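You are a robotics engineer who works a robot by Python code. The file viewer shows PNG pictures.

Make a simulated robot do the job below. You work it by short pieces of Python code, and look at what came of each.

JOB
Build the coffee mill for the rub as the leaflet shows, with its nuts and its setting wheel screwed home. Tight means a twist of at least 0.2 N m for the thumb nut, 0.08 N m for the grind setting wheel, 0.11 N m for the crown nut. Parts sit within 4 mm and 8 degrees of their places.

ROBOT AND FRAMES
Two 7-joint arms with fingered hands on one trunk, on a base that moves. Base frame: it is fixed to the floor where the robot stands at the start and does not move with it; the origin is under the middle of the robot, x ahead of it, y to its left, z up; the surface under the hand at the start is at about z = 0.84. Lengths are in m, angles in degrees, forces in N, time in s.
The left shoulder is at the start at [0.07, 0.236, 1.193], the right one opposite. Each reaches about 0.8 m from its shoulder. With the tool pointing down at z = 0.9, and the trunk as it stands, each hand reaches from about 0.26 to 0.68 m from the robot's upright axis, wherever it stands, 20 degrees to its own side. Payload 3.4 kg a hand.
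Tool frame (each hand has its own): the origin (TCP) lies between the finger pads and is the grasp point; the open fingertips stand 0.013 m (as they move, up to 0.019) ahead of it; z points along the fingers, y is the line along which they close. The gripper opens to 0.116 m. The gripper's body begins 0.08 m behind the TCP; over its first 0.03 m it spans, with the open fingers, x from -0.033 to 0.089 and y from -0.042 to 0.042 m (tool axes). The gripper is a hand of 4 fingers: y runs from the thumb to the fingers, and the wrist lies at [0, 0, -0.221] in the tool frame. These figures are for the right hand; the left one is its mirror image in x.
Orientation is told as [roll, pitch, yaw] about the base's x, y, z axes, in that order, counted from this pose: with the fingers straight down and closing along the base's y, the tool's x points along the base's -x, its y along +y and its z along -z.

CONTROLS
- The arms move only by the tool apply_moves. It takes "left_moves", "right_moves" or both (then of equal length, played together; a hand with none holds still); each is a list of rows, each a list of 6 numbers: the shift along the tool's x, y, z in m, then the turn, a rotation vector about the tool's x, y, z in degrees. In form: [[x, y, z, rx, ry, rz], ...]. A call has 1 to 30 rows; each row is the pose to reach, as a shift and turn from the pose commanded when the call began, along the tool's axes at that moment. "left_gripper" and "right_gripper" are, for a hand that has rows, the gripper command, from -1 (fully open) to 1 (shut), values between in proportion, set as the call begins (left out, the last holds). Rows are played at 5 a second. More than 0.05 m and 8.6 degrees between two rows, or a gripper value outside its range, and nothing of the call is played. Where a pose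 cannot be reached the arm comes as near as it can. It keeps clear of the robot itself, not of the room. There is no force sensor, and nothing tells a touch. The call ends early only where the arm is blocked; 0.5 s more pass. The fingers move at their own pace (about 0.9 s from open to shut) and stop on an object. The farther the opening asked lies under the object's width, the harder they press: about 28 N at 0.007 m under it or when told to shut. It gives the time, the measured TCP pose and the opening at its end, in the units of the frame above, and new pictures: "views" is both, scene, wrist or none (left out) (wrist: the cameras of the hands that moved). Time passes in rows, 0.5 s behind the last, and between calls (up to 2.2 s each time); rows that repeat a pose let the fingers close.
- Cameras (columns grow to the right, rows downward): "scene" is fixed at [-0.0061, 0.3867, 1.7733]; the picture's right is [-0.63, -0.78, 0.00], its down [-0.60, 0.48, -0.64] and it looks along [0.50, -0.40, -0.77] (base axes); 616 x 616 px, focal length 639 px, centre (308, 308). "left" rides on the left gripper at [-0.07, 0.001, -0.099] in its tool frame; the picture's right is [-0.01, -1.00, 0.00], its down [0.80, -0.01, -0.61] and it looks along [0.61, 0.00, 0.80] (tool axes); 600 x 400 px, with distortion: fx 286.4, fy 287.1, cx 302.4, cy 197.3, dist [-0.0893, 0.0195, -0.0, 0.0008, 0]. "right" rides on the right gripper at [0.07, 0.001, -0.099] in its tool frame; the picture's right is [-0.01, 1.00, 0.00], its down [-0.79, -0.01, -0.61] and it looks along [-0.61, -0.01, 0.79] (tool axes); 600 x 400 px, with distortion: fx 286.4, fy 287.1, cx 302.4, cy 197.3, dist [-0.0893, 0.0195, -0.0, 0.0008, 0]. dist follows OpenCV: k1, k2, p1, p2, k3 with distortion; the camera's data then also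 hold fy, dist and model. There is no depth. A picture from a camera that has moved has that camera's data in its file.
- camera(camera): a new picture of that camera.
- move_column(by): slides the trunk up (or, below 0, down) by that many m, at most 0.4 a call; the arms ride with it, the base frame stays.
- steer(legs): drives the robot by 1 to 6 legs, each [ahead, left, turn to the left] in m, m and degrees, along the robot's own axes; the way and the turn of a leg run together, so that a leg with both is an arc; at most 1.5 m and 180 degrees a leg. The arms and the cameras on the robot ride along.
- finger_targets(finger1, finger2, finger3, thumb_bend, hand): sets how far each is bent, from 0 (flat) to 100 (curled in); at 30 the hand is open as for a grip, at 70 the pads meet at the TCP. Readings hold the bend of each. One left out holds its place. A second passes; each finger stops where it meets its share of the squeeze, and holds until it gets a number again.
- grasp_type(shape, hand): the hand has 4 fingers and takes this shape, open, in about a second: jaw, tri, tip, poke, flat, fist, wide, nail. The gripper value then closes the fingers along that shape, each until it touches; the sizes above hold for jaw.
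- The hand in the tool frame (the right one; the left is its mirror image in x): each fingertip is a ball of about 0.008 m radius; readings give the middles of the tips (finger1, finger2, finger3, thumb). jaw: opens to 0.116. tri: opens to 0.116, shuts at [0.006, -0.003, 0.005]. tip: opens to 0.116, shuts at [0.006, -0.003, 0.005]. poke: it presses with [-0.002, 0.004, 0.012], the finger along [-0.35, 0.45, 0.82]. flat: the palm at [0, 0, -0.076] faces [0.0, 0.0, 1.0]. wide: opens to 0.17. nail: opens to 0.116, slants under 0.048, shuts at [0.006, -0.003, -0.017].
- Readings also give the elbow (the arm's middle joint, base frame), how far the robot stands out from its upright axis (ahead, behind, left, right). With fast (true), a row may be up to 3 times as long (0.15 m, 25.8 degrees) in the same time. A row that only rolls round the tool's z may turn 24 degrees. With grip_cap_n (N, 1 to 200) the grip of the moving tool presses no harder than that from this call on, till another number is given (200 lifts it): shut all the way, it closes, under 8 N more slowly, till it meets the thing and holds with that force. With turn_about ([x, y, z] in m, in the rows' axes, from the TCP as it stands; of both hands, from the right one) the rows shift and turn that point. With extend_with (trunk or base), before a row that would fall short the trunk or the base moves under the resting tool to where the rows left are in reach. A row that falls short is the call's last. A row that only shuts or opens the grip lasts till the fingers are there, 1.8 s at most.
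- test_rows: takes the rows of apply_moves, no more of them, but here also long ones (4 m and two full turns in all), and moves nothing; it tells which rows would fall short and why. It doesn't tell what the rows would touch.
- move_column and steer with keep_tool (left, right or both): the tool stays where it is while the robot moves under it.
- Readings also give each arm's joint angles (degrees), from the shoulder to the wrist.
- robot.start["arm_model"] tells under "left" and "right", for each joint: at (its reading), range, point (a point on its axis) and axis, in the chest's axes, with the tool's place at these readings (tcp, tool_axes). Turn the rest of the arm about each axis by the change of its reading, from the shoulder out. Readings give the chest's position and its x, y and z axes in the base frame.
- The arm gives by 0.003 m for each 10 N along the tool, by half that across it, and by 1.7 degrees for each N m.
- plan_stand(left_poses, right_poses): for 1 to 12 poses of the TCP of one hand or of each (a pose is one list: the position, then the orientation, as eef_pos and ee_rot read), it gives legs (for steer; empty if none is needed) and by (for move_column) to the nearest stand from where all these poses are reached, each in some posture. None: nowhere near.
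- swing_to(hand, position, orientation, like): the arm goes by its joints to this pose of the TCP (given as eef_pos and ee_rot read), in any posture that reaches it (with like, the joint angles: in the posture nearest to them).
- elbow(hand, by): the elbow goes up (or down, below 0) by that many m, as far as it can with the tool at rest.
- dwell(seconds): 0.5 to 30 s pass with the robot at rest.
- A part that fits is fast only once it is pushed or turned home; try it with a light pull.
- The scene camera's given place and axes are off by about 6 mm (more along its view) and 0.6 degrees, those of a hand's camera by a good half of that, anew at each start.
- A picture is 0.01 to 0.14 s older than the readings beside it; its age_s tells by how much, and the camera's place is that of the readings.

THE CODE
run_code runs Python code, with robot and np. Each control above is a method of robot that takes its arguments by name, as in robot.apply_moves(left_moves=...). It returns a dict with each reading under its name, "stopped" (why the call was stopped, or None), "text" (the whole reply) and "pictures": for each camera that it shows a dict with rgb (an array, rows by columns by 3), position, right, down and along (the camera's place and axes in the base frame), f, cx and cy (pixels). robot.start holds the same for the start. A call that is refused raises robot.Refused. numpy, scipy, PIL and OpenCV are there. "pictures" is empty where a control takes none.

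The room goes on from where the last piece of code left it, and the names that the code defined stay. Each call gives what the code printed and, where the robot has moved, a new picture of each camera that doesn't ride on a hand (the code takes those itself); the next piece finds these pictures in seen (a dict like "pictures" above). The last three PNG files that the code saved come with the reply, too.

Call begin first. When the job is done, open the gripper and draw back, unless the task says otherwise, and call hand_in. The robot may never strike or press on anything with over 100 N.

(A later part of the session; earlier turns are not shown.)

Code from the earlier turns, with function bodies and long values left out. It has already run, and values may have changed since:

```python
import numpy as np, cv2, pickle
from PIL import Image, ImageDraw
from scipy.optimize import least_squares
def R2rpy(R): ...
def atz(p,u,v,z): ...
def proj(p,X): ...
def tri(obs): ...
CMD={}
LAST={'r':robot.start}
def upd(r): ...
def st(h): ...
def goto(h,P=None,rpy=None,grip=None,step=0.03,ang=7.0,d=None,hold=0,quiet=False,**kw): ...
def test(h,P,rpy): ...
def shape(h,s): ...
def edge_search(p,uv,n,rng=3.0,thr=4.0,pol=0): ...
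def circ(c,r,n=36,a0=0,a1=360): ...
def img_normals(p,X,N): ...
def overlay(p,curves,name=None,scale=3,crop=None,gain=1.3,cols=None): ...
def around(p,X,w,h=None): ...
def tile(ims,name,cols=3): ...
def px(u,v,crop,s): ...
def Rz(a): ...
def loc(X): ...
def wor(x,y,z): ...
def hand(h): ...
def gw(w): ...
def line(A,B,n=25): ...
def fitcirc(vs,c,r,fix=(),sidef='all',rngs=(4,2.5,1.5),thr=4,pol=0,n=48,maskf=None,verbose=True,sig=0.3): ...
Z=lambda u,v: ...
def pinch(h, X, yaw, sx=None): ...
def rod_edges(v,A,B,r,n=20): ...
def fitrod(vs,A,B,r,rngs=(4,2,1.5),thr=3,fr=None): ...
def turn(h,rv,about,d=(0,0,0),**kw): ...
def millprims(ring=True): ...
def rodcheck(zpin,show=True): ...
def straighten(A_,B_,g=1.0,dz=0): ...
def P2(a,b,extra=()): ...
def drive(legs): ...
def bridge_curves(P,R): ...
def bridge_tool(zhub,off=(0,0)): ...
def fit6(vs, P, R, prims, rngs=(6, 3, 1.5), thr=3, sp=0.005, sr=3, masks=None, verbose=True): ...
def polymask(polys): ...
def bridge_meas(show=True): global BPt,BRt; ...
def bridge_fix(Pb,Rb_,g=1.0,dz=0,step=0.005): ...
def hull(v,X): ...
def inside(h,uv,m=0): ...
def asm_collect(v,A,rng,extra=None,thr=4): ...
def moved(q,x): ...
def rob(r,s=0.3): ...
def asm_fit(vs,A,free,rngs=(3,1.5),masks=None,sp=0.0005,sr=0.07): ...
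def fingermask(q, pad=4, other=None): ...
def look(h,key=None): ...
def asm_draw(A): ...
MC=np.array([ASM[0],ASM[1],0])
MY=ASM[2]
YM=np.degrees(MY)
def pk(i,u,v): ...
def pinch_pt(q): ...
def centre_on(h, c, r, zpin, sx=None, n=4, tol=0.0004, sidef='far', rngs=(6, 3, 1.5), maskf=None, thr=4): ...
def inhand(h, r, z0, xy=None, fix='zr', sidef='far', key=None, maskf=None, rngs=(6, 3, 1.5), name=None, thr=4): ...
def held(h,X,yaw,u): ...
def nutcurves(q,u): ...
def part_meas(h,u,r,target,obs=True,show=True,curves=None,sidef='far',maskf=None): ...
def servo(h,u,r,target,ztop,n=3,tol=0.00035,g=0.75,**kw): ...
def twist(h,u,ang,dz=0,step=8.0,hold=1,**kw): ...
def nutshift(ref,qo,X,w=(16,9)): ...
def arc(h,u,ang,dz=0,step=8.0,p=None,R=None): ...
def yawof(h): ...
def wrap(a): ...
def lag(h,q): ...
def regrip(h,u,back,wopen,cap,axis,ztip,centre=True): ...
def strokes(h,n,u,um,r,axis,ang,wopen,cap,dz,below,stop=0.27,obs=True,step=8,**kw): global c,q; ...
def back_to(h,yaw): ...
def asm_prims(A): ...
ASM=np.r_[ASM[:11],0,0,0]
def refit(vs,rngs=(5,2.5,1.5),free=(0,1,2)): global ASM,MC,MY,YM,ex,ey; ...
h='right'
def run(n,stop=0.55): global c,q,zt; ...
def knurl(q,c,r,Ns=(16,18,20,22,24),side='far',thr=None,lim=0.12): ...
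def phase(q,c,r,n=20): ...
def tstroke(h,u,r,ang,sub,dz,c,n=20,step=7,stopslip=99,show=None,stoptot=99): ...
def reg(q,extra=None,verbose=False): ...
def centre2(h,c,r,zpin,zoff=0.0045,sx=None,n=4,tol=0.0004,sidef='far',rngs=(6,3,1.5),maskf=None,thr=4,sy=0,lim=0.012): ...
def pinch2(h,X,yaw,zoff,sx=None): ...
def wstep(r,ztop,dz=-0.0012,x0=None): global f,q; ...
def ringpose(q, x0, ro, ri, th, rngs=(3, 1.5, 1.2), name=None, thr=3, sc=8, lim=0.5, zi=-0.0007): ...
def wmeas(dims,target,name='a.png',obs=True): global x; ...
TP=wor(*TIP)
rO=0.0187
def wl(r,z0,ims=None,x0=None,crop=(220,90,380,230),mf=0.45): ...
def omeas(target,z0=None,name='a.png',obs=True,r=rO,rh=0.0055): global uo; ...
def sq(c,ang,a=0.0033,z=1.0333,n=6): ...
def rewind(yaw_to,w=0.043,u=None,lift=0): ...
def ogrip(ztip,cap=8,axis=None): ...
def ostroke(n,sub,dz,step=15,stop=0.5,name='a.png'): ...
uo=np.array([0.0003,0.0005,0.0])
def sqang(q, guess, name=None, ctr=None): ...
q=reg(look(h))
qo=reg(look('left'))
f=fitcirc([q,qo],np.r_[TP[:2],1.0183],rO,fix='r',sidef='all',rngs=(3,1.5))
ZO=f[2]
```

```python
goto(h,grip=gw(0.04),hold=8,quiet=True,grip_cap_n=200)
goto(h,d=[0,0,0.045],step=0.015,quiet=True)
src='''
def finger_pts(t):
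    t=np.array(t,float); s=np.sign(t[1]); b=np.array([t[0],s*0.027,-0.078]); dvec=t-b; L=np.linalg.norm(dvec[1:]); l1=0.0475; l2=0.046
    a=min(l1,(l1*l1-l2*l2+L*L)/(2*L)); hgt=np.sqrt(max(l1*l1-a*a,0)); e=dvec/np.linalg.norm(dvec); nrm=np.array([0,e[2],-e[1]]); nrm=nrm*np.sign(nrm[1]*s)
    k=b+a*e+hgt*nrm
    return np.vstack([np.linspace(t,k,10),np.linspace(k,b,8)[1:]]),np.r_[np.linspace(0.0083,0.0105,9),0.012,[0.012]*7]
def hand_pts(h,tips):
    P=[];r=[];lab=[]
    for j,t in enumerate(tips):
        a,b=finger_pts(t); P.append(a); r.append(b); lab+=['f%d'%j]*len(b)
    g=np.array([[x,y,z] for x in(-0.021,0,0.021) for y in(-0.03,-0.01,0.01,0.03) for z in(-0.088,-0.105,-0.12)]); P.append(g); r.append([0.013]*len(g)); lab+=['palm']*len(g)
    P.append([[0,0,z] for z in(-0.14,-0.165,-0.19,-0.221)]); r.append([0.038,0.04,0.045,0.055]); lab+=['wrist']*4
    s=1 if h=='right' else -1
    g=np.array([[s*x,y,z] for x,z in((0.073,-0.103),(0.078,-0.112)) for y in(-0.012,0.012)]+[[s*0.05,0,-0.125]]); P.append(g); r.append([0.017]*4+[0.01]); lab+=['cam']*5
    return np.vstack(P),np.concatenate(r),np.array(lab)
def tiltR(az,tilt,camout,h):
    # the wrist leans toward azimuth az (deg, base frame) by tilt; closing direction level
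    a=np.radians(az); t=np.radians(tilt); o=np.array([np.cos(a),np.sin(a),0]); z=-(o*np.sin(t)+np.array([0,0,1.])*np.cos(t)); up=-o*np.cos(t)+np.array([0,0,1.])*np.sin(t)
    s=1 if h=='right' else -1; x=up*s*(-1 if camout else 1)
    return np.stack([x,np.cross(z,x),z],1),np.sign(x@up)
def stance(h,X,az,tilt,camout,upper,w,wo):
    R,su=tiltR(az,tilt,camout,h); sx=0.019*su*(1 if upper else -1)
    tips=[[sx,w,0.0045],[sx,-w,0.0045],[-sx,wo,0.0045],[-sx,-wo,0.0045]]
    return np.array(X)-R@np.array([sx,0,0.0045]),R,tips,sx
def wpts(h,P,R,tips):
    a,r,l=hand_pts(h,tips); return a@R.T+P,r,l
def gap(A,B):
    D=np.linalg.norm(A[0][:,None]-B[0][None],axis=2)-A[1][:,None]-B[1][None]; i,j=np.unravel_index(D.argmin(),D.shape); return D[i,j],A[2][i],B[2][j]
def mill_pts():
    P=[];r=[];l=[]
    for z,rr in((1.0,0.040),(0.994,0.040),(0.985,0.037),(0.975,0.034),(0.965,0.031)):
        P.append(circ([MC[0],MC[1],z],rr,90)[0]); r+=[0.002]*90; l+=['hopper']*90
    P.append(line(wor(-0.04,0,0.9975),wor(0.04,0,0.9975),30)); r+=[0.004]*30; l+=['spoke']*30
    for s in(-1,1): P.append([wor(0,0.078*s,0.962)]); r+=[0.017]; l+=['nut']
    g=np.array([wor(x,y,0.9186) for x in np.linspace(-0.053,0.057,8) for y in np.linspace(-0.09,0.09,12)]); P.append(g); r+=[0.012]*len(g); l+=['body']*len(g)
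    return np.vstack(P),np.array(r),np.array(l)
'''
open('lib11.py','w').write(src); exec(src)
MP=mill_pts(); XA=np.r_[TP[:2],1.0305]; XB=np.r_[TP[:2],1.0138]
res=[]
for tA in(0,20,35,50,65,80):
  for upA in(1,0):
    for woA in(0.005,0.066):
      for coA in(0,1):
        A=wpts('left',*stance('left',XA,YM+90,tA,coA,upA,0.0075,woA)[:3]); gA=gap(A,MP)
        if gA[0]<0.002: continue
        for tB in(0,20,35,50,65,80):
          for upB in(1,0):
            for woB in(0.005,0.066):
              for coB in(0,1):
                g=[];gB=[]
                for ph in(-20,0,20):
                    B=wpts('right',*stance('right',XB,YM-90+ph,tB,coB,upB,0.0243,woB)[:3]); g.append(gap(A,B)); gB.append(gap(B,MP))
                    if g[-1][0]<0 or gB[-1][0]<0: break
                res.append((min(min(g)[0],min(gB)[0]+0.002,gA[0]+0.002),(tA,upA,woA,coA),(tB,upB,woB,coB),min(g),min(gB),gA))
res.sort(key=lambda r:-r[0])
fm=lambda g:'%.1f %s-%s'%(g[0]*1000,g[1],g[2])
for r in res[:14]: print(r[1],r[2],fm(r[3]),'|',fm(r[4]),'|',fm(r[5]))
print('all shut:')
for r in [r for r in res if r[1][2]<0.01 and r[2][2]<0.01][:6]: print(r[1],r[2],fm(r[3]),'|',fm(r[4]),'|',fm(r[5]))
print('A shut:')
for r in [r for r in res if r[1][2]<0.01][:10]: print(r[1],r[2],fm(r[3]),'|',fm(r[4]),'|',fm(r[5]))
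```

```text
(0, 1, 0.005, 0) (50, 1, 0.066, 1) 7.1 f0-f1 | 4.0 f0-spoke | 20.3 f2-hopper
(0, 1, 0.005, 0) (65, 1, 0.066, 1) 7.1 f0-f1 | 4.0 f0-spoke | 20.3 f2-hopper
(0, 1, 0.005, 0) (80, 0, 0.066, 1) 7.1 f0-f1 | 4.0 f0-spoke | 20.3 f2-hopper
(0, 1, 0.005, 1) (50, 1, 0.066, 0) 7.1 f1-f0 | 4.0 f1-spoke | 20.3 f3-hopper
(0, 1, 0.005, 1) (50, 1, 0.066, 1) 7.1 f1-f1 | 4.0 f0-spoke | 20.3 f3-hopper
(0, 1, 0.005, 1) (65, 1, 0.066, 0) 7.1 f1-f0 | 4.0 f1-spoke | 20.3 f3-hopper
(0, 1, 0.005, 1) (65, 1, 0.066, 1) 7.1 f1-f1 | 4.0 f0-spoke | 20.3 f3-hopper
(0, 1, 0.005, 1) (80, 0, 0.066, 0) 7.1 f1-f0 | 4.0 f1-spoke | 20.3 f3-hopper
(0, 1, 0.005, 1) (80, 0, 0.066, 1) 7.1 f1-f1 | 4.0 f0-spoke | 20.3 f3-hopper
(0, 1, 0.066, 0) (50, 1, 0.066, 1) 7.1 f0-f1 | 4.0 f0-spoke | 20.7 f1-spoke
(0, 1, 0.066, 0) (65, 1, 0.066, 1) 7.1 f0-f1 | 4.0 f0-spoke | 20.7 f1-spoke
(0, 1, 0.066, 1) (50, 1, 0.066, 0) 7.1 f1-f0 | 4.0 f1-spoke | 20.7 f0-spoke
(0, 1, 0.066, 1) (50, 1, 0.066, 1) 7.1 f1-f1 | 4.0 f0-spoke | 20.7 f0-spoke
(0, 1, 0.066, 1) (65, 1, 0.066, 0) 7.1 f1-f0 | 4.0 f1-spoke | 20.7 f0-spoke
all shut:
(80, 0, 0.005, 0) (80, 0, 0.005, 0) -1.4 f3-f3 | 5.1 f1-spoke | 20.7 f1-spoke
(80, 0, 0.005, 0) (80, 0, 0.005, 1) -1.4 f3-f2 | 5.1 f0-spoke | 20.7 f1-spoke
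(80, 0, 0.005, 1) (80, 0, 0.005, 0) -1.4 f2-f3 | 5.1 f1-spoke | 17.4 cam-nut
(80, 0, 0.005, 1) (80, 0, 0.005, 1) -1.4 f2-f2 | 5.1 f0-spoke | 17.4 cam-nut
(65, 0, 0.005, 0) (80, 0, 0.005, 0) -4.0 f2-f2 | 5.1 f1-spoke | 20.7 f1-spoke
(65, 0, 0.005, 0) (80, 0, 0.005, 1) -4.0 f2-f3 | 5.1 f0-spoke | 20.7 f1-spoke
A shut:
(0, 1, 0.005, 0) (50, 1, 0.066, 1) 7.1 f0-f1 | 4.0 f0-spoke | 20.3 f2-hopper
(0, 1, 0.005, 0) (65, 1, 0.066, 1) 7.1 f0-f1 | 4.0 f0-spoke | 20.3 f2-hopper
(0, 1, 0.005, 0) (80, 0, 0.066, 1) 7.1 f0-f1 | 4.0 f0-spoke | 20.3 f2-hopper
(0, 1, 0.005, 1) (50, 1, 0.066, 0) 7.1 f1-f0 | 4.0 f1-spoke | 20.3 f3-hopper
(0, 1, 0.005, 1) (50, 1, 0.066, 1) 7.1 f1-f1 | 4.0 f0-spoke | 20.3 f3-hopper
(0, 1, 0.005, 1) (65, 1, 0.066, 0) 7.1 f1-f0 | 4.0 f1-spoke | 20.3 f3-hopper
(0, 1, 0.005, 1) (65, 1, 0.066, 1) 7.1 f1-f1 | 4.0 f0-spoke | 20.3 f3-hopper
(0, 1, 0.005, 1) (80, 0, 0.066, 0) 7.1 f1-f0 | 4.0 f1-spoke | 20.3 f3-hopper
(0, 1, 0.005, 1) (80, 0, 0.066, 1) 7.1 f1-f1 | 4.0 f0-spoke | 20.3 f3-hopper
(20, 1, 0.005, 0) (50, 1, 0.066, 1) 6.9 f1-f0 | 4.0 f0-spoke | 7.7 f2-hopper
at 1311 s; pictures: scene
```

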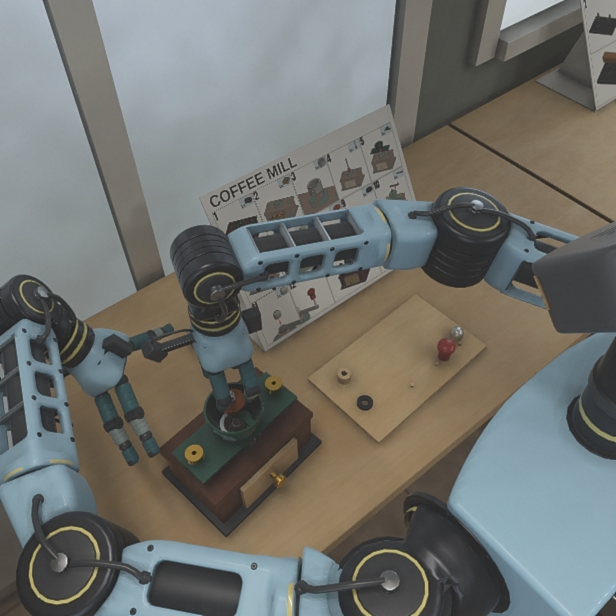

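```python
AZ=YM+66
for tB in(50,60,70):
    SB=stance('left',XB,AZ,tB,1,1,0.0243,0.066); B=wpts('left',*SB[:3]); print('tilt',tB,fm(gap(B,MP)),np.round(R2rpy(SB[1]),1),SB[0],SB[3])
    print('   ',[(ph,fm(gap(wpts('right',*stance('right',XA,AZ+180+ph,0,0,1,0.0075,0.005)[:3]),B))) for ph in(-45,-35,-25,0,25,35,45)])
    print('   open',[(ph,fm(gap(wpts('right',*stance('right',XA,AZ+180+ph,0,0,1,0.017,0.017)[:3]),B))) for ph in(-35,-25,0,25,35)])
SB=stance('left',XB,AZ,60,1,1,0.0243,0.066)
test('left',SB[0],SB[1])
print(R2rpy(stance('right',XA,AZ+180-25,0,0,1,0.0075,0.005)[1]))
```

```text
tilt 50 6.6 f0-spoke [-0.  50.  73.7] [0.4374 0.1853 1.0021] 0.019
    [(-45, '3.6 f1-f0'), (-35, '5.6 f1-f0'), (-25, '7.5 f1-f0'), (0, '7.1 f1-f0'), (25, '7.5 f0-f1'), (35, '5.6 f0-f1'), (45, '3.6 f0-f1')]
   open [(-35, '2.1 f1-f0'), (-25, '0.7 f1-f0'), (0, '0.5 f1-f0'), (25, '0.7 f0-f1'), (35, '2.1 f0-f1')]
tilt 60 6.6 f0-spoke [ 0.  60.  73.7] [0.4368 0.1831 0.9996] 0.019
    [(-45, '9.2 f1-f0'), (-35, '8.4 f1-f0'), (-25, '7.8 f0-f1'), (0, '7.1 f1-f0'), (25, '7.8 f0-f1'), (35, '8.4 f0-f1'), (45, '9.2 f0-f1')]
   open [(-35, '2.8 f1-f0'), (-25, '1.5 f1-f0'), (0, '1.1 f0-f1'), (25, '1.5 f0-f1'), (35, '2.8 f0-f1')]
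tilt 70 6.6 f0-spoke [ 0.  70.  73.7] [0.4361 0.1806 0.9975] 0.019
    [(-45, '9.2 f1-f0'), (-35, '8.4 f1-f0'), (-25, '7.8 f0-f1'), (0, '7.1 f1-f0'), (25, '7.8 f0-f1'), (35, '8.4 f1-f0'), (45, '9.2 f1-f0')]
   open [(-35, '3.6 f1-f0'), (-25, '2.4 f1-f0'), (0, '1.6 f1-f0'), (25, '2.4 f0-f1'), (35, '3.6 f0-f1')]
every row is in reach
left fingertips at the last pose, as now bent (base frame): [[0.352, 0.226, 0.991], [0.346, 0.208, 1.024], [0.528, 0.156, 1.025], [0.532, 0.175, 0.992]]
[   0.        0.     -131.2505]
at 1311 s; pictures: scene
```

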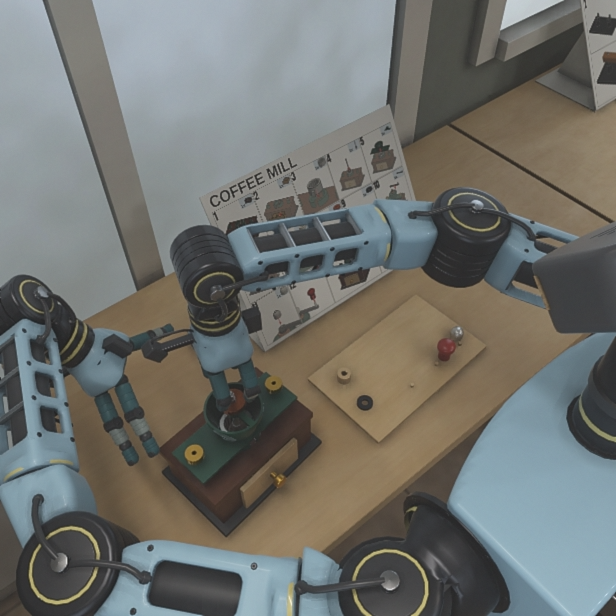

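```python
goto('right',d=[0,0,0.025],quiet=True)
SB=stance('left',XB,AZ,55,1,1,0.0243,0.066); PB,RB=SB[0],SB[1]
oB=np.array([np.cos(np.radians(AZ)),np.sin(np.radians(AZ)),0])
goto('left',PB+0.09*oB+[0,0,0.035],RB,ang=6,step=0.02,hold=1)
shape('left','jaw')
r=upd(robot.finger_targets(finger1=20,finger2=51,finger3=51,thumb_bend=20,hand='left')); hand('left')
goto('left',PB-0.03*RB[:,2],RB,step=0.015,hold=1); hand('left')
ql=look('left','tw0l'); qr=reg(look('right','tw0r'))
def tipsw(q): return q['tips']@q['T'][1].T+q['T'][0]
print(np.round([loc(t) for t in tipsw(ql)],4))
cv=[circ(np.r_[TP[:2],1.0183],rO)[0],asm_draw(ASM),tipsw(ql)]
tile([overlay(ql,cv,None,1.2,gain=1.4),overlay(qr,cv,None,1.2,gain=1.6)],'a.png',2)
```

```text
left t 1312.9 pos [0.4609 0.2665 1.0375] rot [-0.1, 54.5, 73.9] dp_mm [-1.4 -4.2  1.7] drot [ 0.5 -0.2  0.2] w 0.1697 q [68.5, 64.6, -66.4, 78.3, -45.3, 94.6, -1.0]
  left w 0.135 bend [20.0, 45.0, 47.0, 28.0] tips mm [[-18.3, 74.7, -0.1], [18.5, 44.2, 5.9], [18.6, -41.5, 6.7], [-19.1, -75.0, -0.5]]
left t 1316.7 pos [0.4414 0.2035 1.0192] rot [-0.2, 54.3, 73.8] dp_mm [-2.6 -4.4  1.2] drot [ 0.6 -0.3  0.2] w 0.1351 q [64.9, 65.0, -66.9, 91.1, -46.4, 83.6, 4.7]
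  left w 0.1351 bend [20.0, 51.0, 51.0, 28.0] tips mm [[-18.3, 74.7, -0.1], [19.1, 35.5, 4.2], [19.2, -35.8, 5.4], [-19.1, -75.0, -0.5]]
[[-0.0501  0.0714  1.0047]
 [-0.0244  0.0325  1.0326]
 [ 0.0404  0.0028  1.0321]
 [ 0.0872  0.0117  1.0045]]
at 1317 s; pictures: scene, a.png
```

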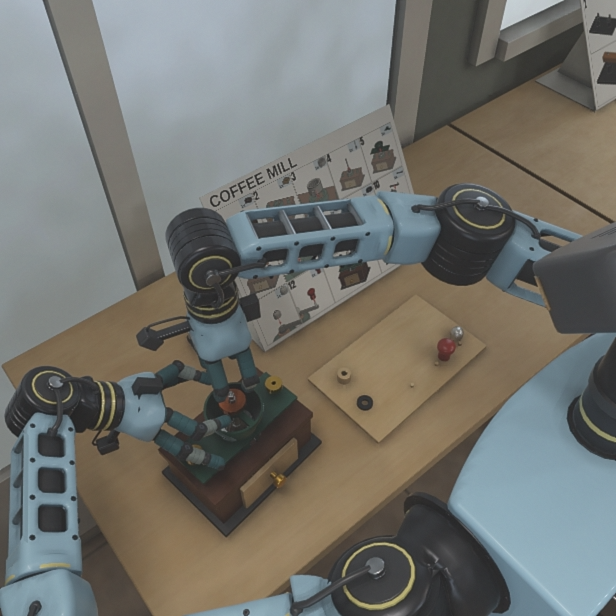

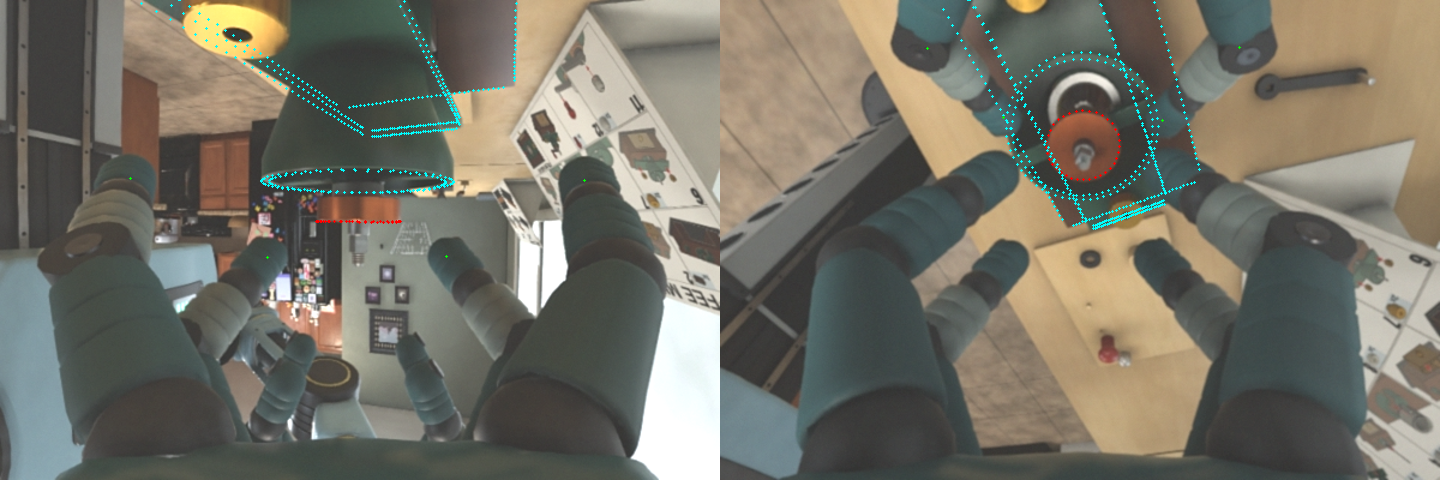

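```python
def pair_pt(q,sx): return q['T'][0]+q['T'][1]@np.array([sx,0,0.0045])
def servoB(X,n=5,first=None):
    for i in range(n+1):
        ql=reg(look('left','twl')); e=X-pair_pt(ql,0.019); print('  B err',np.round(Rz(MY).T@e*1000,1))
        if np.abs(e).max()<0.0006 or i==n: return ql
        goto('left',d=e*(0.85 if np.linalg.norm(e)>0.005 else 0.7),step=0.01,hold=1,quiet=True)
        if LAST.get('bad'): return ql
ql=servoB(XB)
qr=reg(look('right','twr'))
cv=[circ(np.r_[TP[:2],1.0183],rO)[0],circ(np.r_[TP[:2],1.0086],rO)[0],tipsw(ql)]
tile([overlay(ql,cv,None,4,crop=around(ql,XB,90,60),gain=1.4),overlay(qr,cv,None,4,crop=around(qr,XB,90,60),gain=1.6)],'a.png',2); st('left')
```

```text
B err [ -7.5 -18.1 -19.6]
  B err [-1.2 -3.5 -3.3]
  B err [-0.8 -2.2 -0.4]
  B err [-0.5 -0.8  0.7]
  B err [-0.3 -0.5  0.6]
left t 1319.4 pos [0.437  0.1841 0.9998] rot [-0.1, 54.5, 73.9] dp_mm [-1.7 -2.9  0.5] drot [ 0.5 -0.2  0.2] w 0.1351 q [62.7, 63.7, -67.9, 93.1, -47.7, 79.6, 4.8]
at 1319 s; pictures: scene, a.png
```

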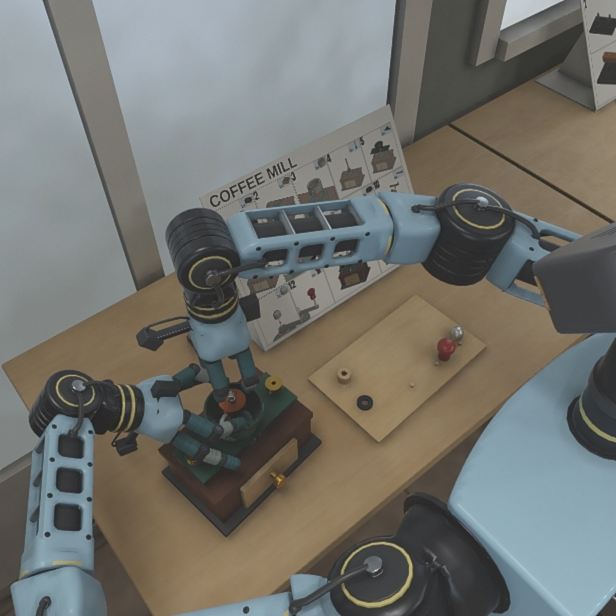

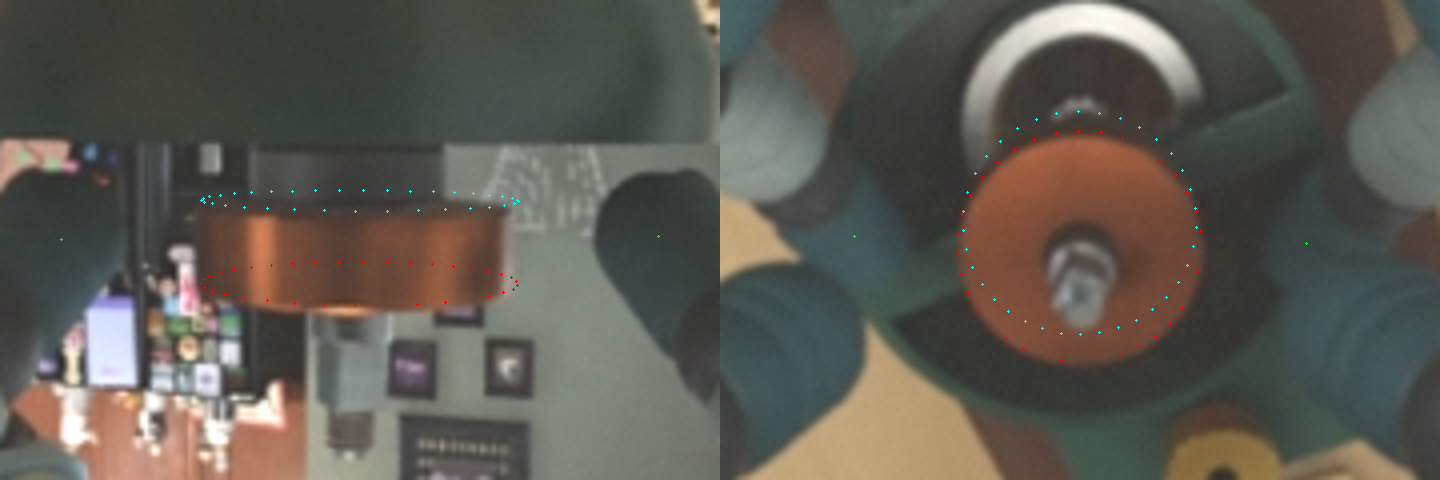

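```python
h='right'
TP2=wor(0.0004,-0.0010,1.0393)
PA,RA=pinch(h,np.r_[TP2[:2],1.0305],YM+221)
goto(h,PA+[0.002,0.003,0.03],RA,grip=gw(0.02),hold=3,step=0.015)
hand(h); test(h,PA,RA)
qr=reg(look(h,'twr')); print(sqang(qr,-49,'b.png',TP2))
ql=reg(look('left','twl'))
cv=[sq(TP2,YM-49),tipsw(qr)]
tile([overlay(ql,cv,None,4,crop=around(ql,XA,90,70),gain=1.4),overlay(qr,cv,None,4,crop=around(qr,XA,90,70),gain=1.6)],'a.png',2)
```

```text
right t 1321.0 pos [0.4187 0.1571 1.0665] rot [-0.2, -0.1, -131.3] dp_mm [-4.  -1.4  1.5] drot [ 0.1  0.2 -0. ] w 0.0207 q [99.4, -16.1, -84.5, 59.8, -83.5, 96.8, -62.1]
  right w 0.0207 bend [63.0, 63.0, 64.0, 63.0] tips mm [[18.6, 17.8, 5.1], [-20.0, 18.3, 4.4], [-18.7, -18.3, 4.0], [17.9, -17.3, 4.2]]
every row is in reach
right fingertips at the last pose, as now bent (base frame): [[0.444, 0.155, 1.031], [0.419, 0.126, 1.032], [0.392, 0.15, 1.032], [0.416, 0.178, 1.032]]
(np.float64(-49.22908212312663), 15)
at 1321 s; pictures: scene, b.png, a.png
```

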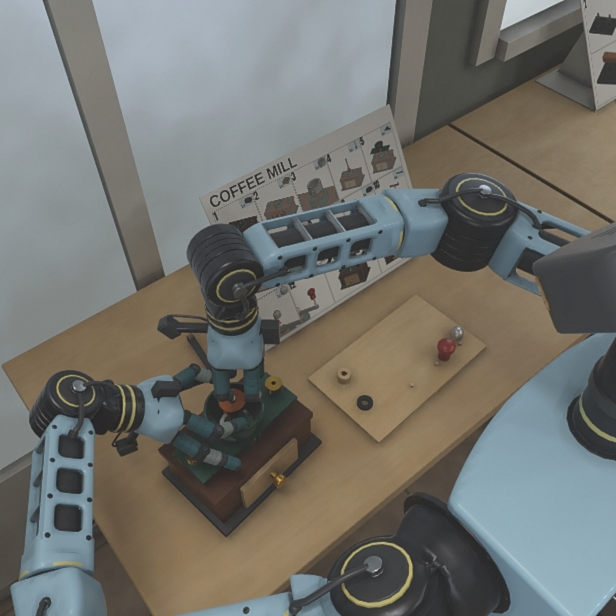

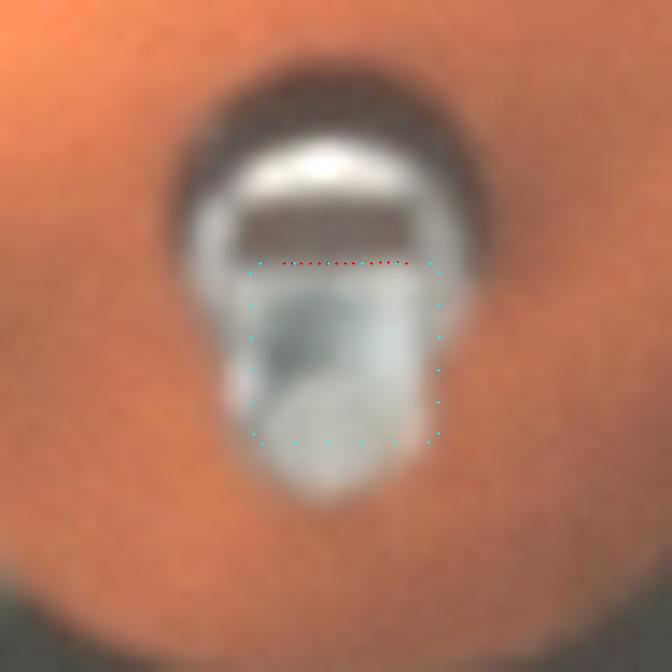

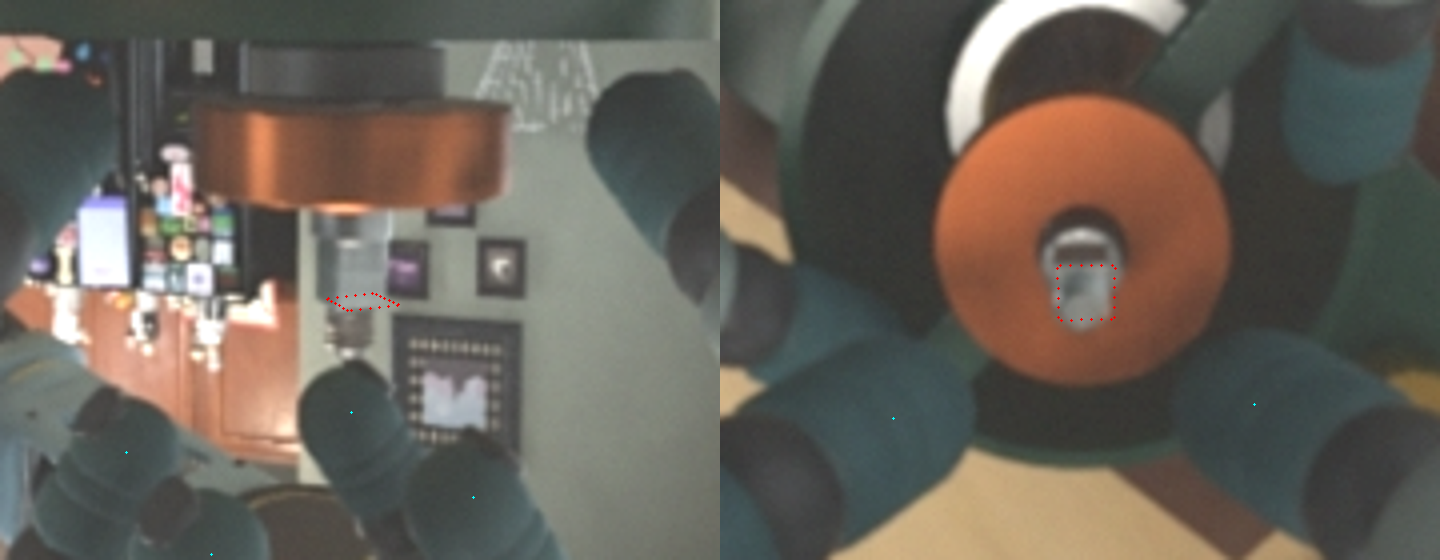

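```python
X,r_=tri([(qr,*px(327,435,around(qr,np.r_[TP2[:2],1.031],24,24),14)),(ql,*px(349,356,around(ql,XA,90,70),4))]); print(loc(X),r_)
TP2=np.r_[X[:2],1.0393]
def servoA(X,n=5):
    for i in range(n+1):
        q=reg(look('right','twr')); e=X-pair_pt(q,0.019); print('  A err',np.round(Rz(MY).T@e*1000,1))
        if np.abs(e).max()<0.0005 or i==n: return q
        goto('right',d=e*(0.85 if np.linalg.norm(e)>0.005 else 0.7),step=0.008,hold=1,quiet=True)
        if LAST.get('bad'): return q
def show2(name='a.png',cv=()):
    global ql,qr
    ql=reg(look('left','twl')); qr=reg(look('right','twr'))
    tile([overlay(ql,list(cv),None,4,crop=around(ql,XA-[0,0,0.004],90,65),gain=1.5),overlay(qr,list(cv),None,4,crop=around(qr,XA-[0,0,0.004],90,65),gain=1.8)],name,2)
qr=servoA(np.r_[TP2[:2],1.0303],6)
show2(cv=[sq(TP2,YM-49)]); st('left'); st('right')
```

```text
[-0.0003 -0.0001  1.0397] [[-1.2, 0.5], [1.2, -0.2]]
  A err [  0.5  -0.1 -31.1]
  A err [-0.1  0.2 -5.5]
  A err [-0.1  0.5 -0.8]
  A err [ 0.5  0.1 -0. ]
left t 1323.2 pos [0.4362 0.1847 1.0002] rot [-0.1, 54.5, 73.9] dp_mm [-2.5 -2.3  0.9] drot [ 0.5 -0.2  0.2] w 0.1351 q [62.6, 63.9, -67.9, 93.4, -47.6, 79.5, 4.8]
right t 1323.2 pos [0.4193 0.1573 1.0339] rot [-0.2, -0.1, -131.3] dp_mm [-3.6 -1.7  0.5] drot [ 0.1  0.2 -0. ] w 0.0203 q [96.4, -15.4, -87.0, 61.7, -85.1, 93.9, -61.4]
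at 1323 s; pictures: scene, a.png
```

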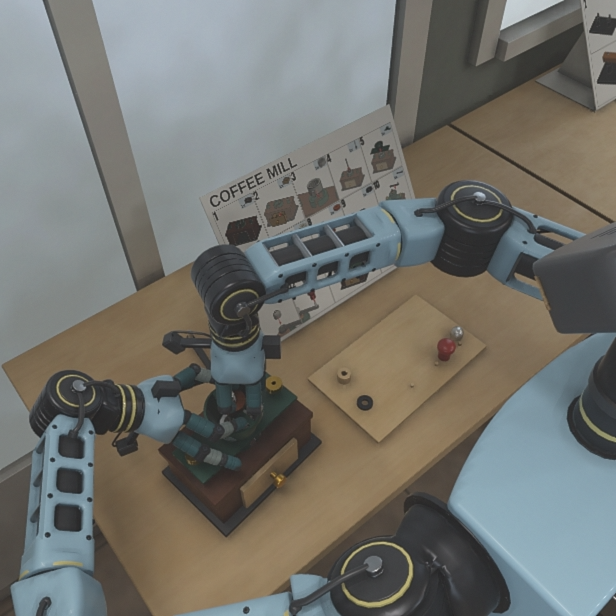

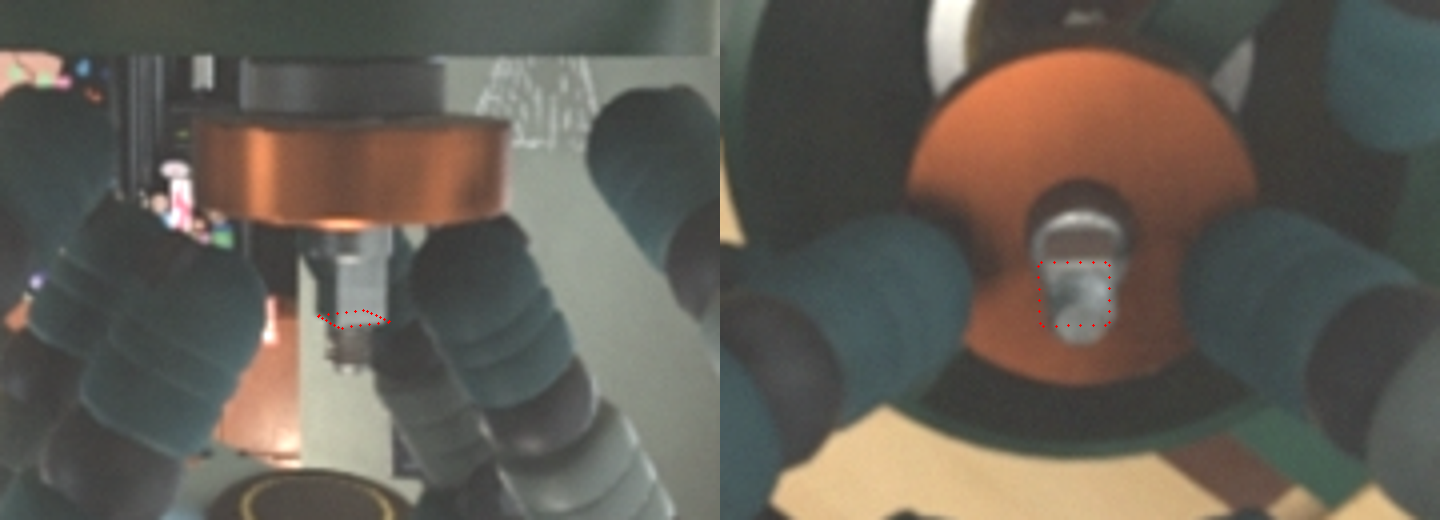

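```python
UA=np.array([-0.019,0,0])
goto('right',grip=1,hold=8,grip_cap_n=200,quiet=True); hand('right')
twist('right',UA,-15,step=5)
show2('b.png'); st('right')
qr=look('right','tw1r')
goto('left',hold=1,grip_cap_n=10,quiet=True); hand('left')
r=upd(robot.finger_targets(finger2=75,finger3=75,hand='left')); hand('left')
r=upd(robot.dwell(seconds=2)); hand('left'); st('left'); st('right')
show2()
```

```text
right w 0.0037 bend [70.0, 72.0, 72.0, 68.0] tips mm [[18.6, 7.8, 3.4], [-18.4, 5.2, 2.4], [-18.3, -5.7, 2.7], [17.6, -8.4, 3.3]]
right t 1326.9 pos [0.4157 0.1603 1.0348] rot [-0.1, -0.1, -146.3] dp_mm [-3.9 -2.4  1.4] drot [ 0.   0.1 -0. ] w 0.0037 q [94.8, -16.2, -85.7, 61.4, -87.4, 94.7, -45.8]
  left w 0.1351 bend [20.0, 51.0, 51.0, 28.0] tips mm [[-18.3, 74.7, -0.1], [19.1, 35.5, 4.2], [19.2, -35.8, 5.4], [-19.1, -75.0, -0.5]]
  left w 0.1351 bend [20.0, 58.0, 58.0, 28.0] tips mm [[-18.3, 74.7, -0.1], [19.0, 26.0, 3.6], [19.1, -26.3, 5.1], [-19.1, -75.0, -0.5]]
  left w 0.1351 bend [20.0, 58.0, 58.0, 28.0] tips mm [[-18.3, 74.7, -0.1], [19.5, 26.0, 3.3], [18.9, -24.8, 4.1], [-19.1, -75.0, -0.5]]
left t 1330.2 pos [0.4364 0.1849 1.0003] rot [0.0, 54.5, 73.9] dp_mm [-2.3 -2.1  1. ] drot [ 0.5 -0.1  0.2] w 0.1351 q [62.4, 63.8, -68.0, 93.2, -47.7, 79.3, 4.5]
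right t 1330.2 pos [0.4156 0.1602 1.0348] rot [-0.1, -0.1, -146.2] dp_mm [-4.  -2.5  1.4] drot [0.  0.1 0.1] w 0.004 q [94.8, -16.2, -85.7, 61.5, -87.4, 94.7, -45.8]
at 1330 s; pictures: scene, b.png, a.png
```

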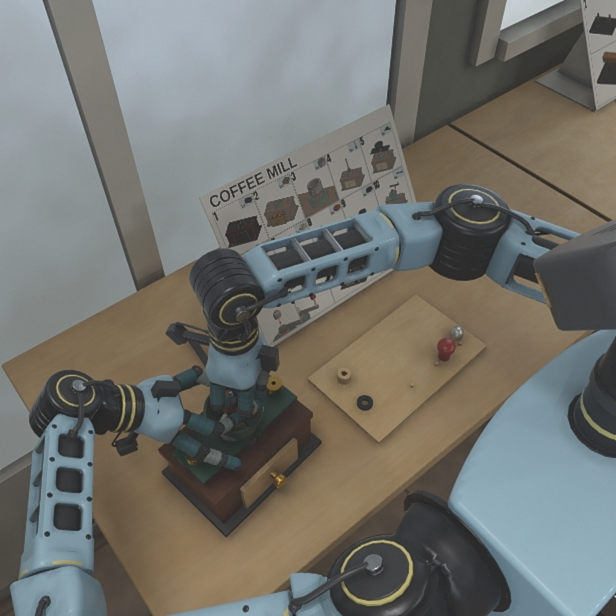

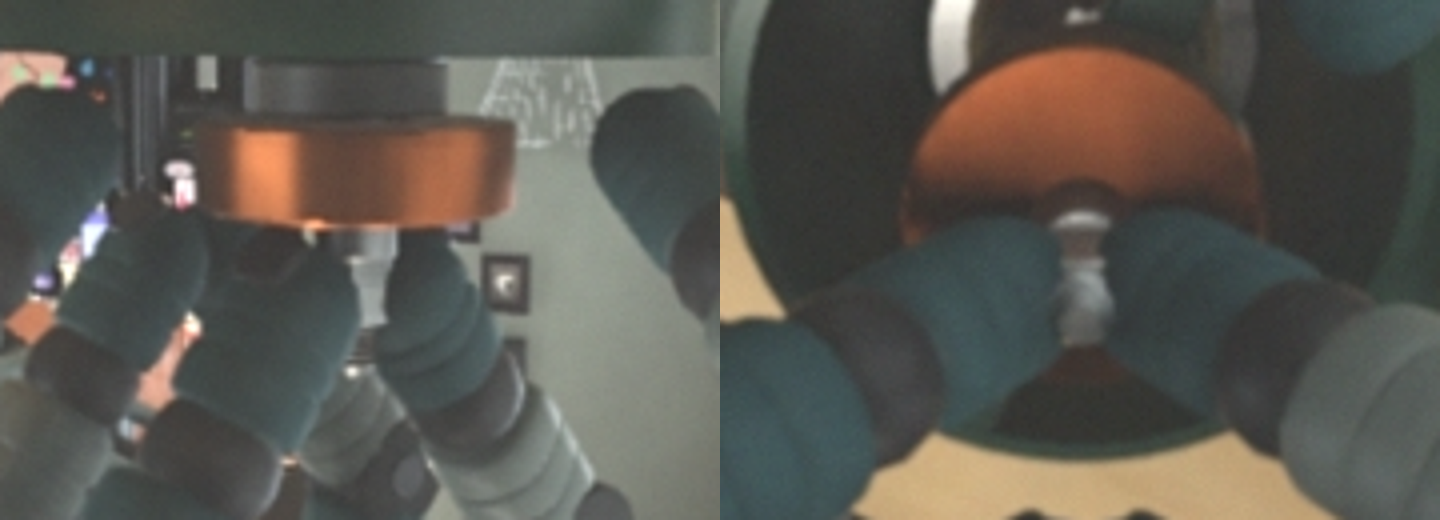

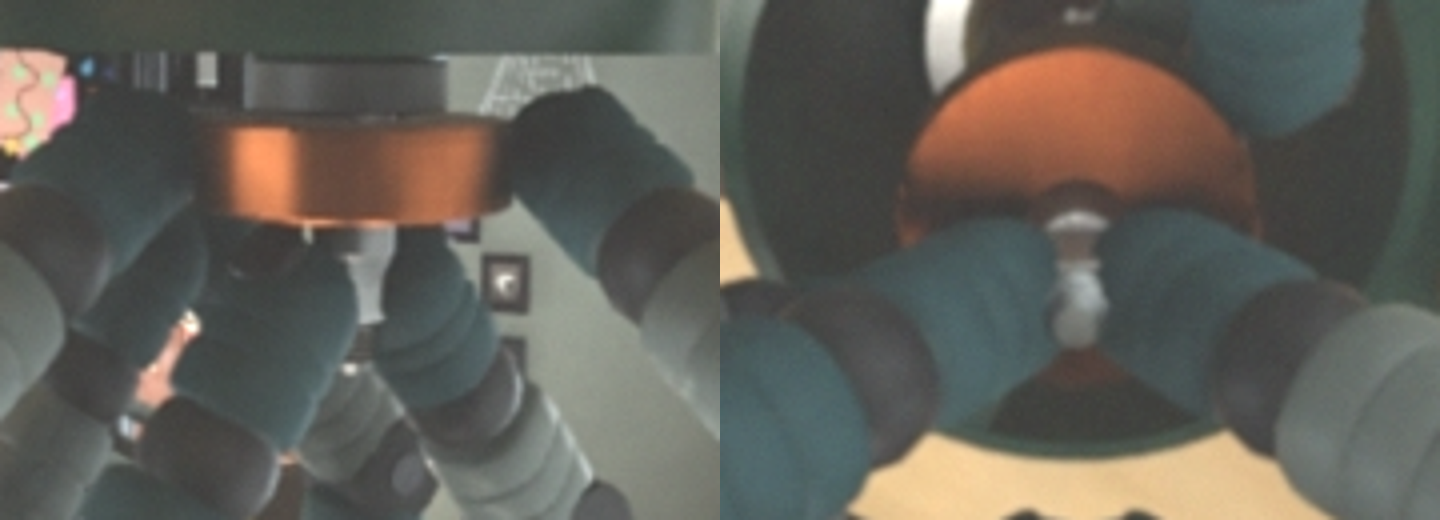

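```python
goto('left',hold=1,grip_cap_n=200,quiet=True)
r=upd(robot.finger_targets(finger2=76,finger3=76,hand='left')); hand('left')
r=upd(robot.dwell(seconds=1)); hand('left')
LOG=[]
def tw_step(n,da,name='a.png'):
    ims=[]
    for k in range(n+1):
        if k: twist('right',UA,da,step=6,hold=0)
        ql=look('left','twl'); qr=look('right','twr'); LOG.append((yawof('right'),ql,qr))
        ph=wrap(yawof('right')-AZ-180); lr=lag('right',qr); ll=lag('left',ql)
        print('phi %.0f lagA %.2f lagB %.2f'%(ph,lr[2],ll[2]),'dA',np.round((qr['T'][0]-CMD['right'][0])*1000,1),'dB',np.round((ql['T'][0]-CMD['left'][0])*1000,1),'tipsA',np.round(qr['tips'][[0,3],1]*1000,1),'tipsB',np.round(ql['tips'][[1,2],1]*1000,1))
        a=overlay(ql,[],None,4,crop=(252,188,348,228),gain=1.5); b=overlay(qr,[],None,6,crop=(283,150,323,190),gain=2.4).crop((0,20,240,220))
        o=Image.new('RGB',(630,200)); o.paste(a,(0,20)); o.paste(b,(386,0)); ImageDraw.Draw(o).text((4,4),'phi %.0f'%ph); ims.append(o)
        if LAST.get('bad'): break
    tile(ims,name,2)
print(proj(look('left'),XB),proj(look('right'),np.r_[TP2[:2],1.033]))
tw_step(5,6)
```

```text
left w 0.1351 bend [20.0, 58.0, 58.0, 28.0] tips mm [[-18.3, 74.7, -0.1], [19.1, 24.9, 7.8], [19.6, -25.2, 6.7], [-19.1, -75.0, -0.5]]
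  left w 0.1351 bend [20.0, 58.0, 58.0, 28.0] tips mm [[-18.3, 74.7, -0.1], [19.1, 24.9, 7.8], [19.6, -25.2, 6.7], [-19.1, -75.0, -0.5]]
[299.1644 213.2947] [298.2016 143.6991]
phi -40 lagA 0.05 lagB 0.24 dA [-3.3 -3.5  1.3] dB [-2.2 -2.3  2.1] tipsA [ 7.8 -8.4] tipsB [ 24.9 -25.2]
phi -34 lagA -0.01 lagB 0.26 dA [-2.4 -3.9  1.1] dB [-2.  -2.2  2.1] tipsA [ 7.8 -8. ] tipsB [ 24.9 -25.2]
phi -28 lagA -0.06 lagB 0.21 dA [-3.2 -3.6  0.4] dB [-2.3 -2.5  2. ] tipsA [ 7.8 -8. ] tipsB [ 24.9 -24.7]
phi -22 lagA -0.15 lagB 0.29 dA [-3.3 -3.2  1.4] dB [-2.1 -2.8  1.9] tipsA [ 7.8 -8. ] tipsB [ 24.9 -24.7]
phi -16 lagA 0.04 lagB 0.30 dA [-3.7 -2.9  0.6] dB [-2.1 -2.4  1.8] tipsA [ 7.8 -8. ] tipsB [ 24.9 -24.7]
phi -10 lagA -0.08 lagB 0.30 dA [-3.5 -2.4  1. ] dB [-1.5 -2.6  0.9] tipsA [ 7.3 -7.7] tipsB [ 24.9 -24.7]
at 1336 s; pictures: scene, a.png
```

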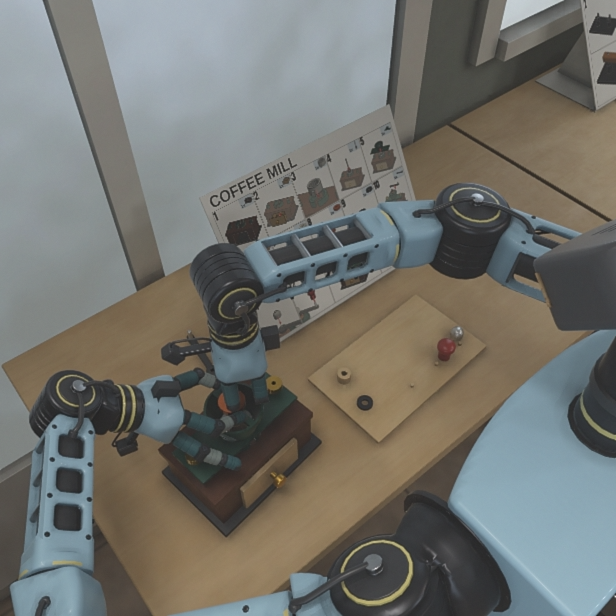

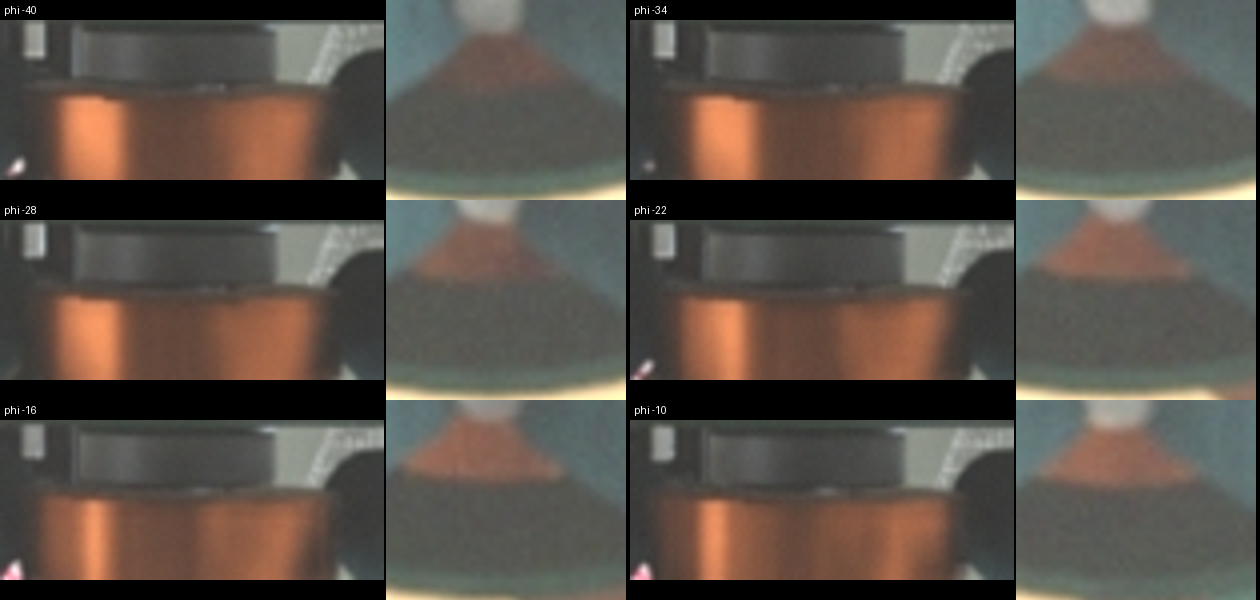

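```python
def strip(L,name='a.png'):
    ims=[]
    for yw,ql,qr in L:
        a=overlay(ql,[],None,4,crop=(240,190,360,250),gain=1.5); b=overlay(qr,[],None,6,crop=(281,120,317,160),gain=2.4)
        o=Image.new('RGB',(700,244)); o.paste(a,(0,0)); o.paste(b,(482,0)); ImageDraw.Draw(o).text((4,4),'phi %.0f'%wrap(yw-AZ-180)); ims.append(o)
    tile(ims,name,2)
strip(LOG); show2('b.png')
```

```text
at 1336 s; pictures: a.png, b.png
```

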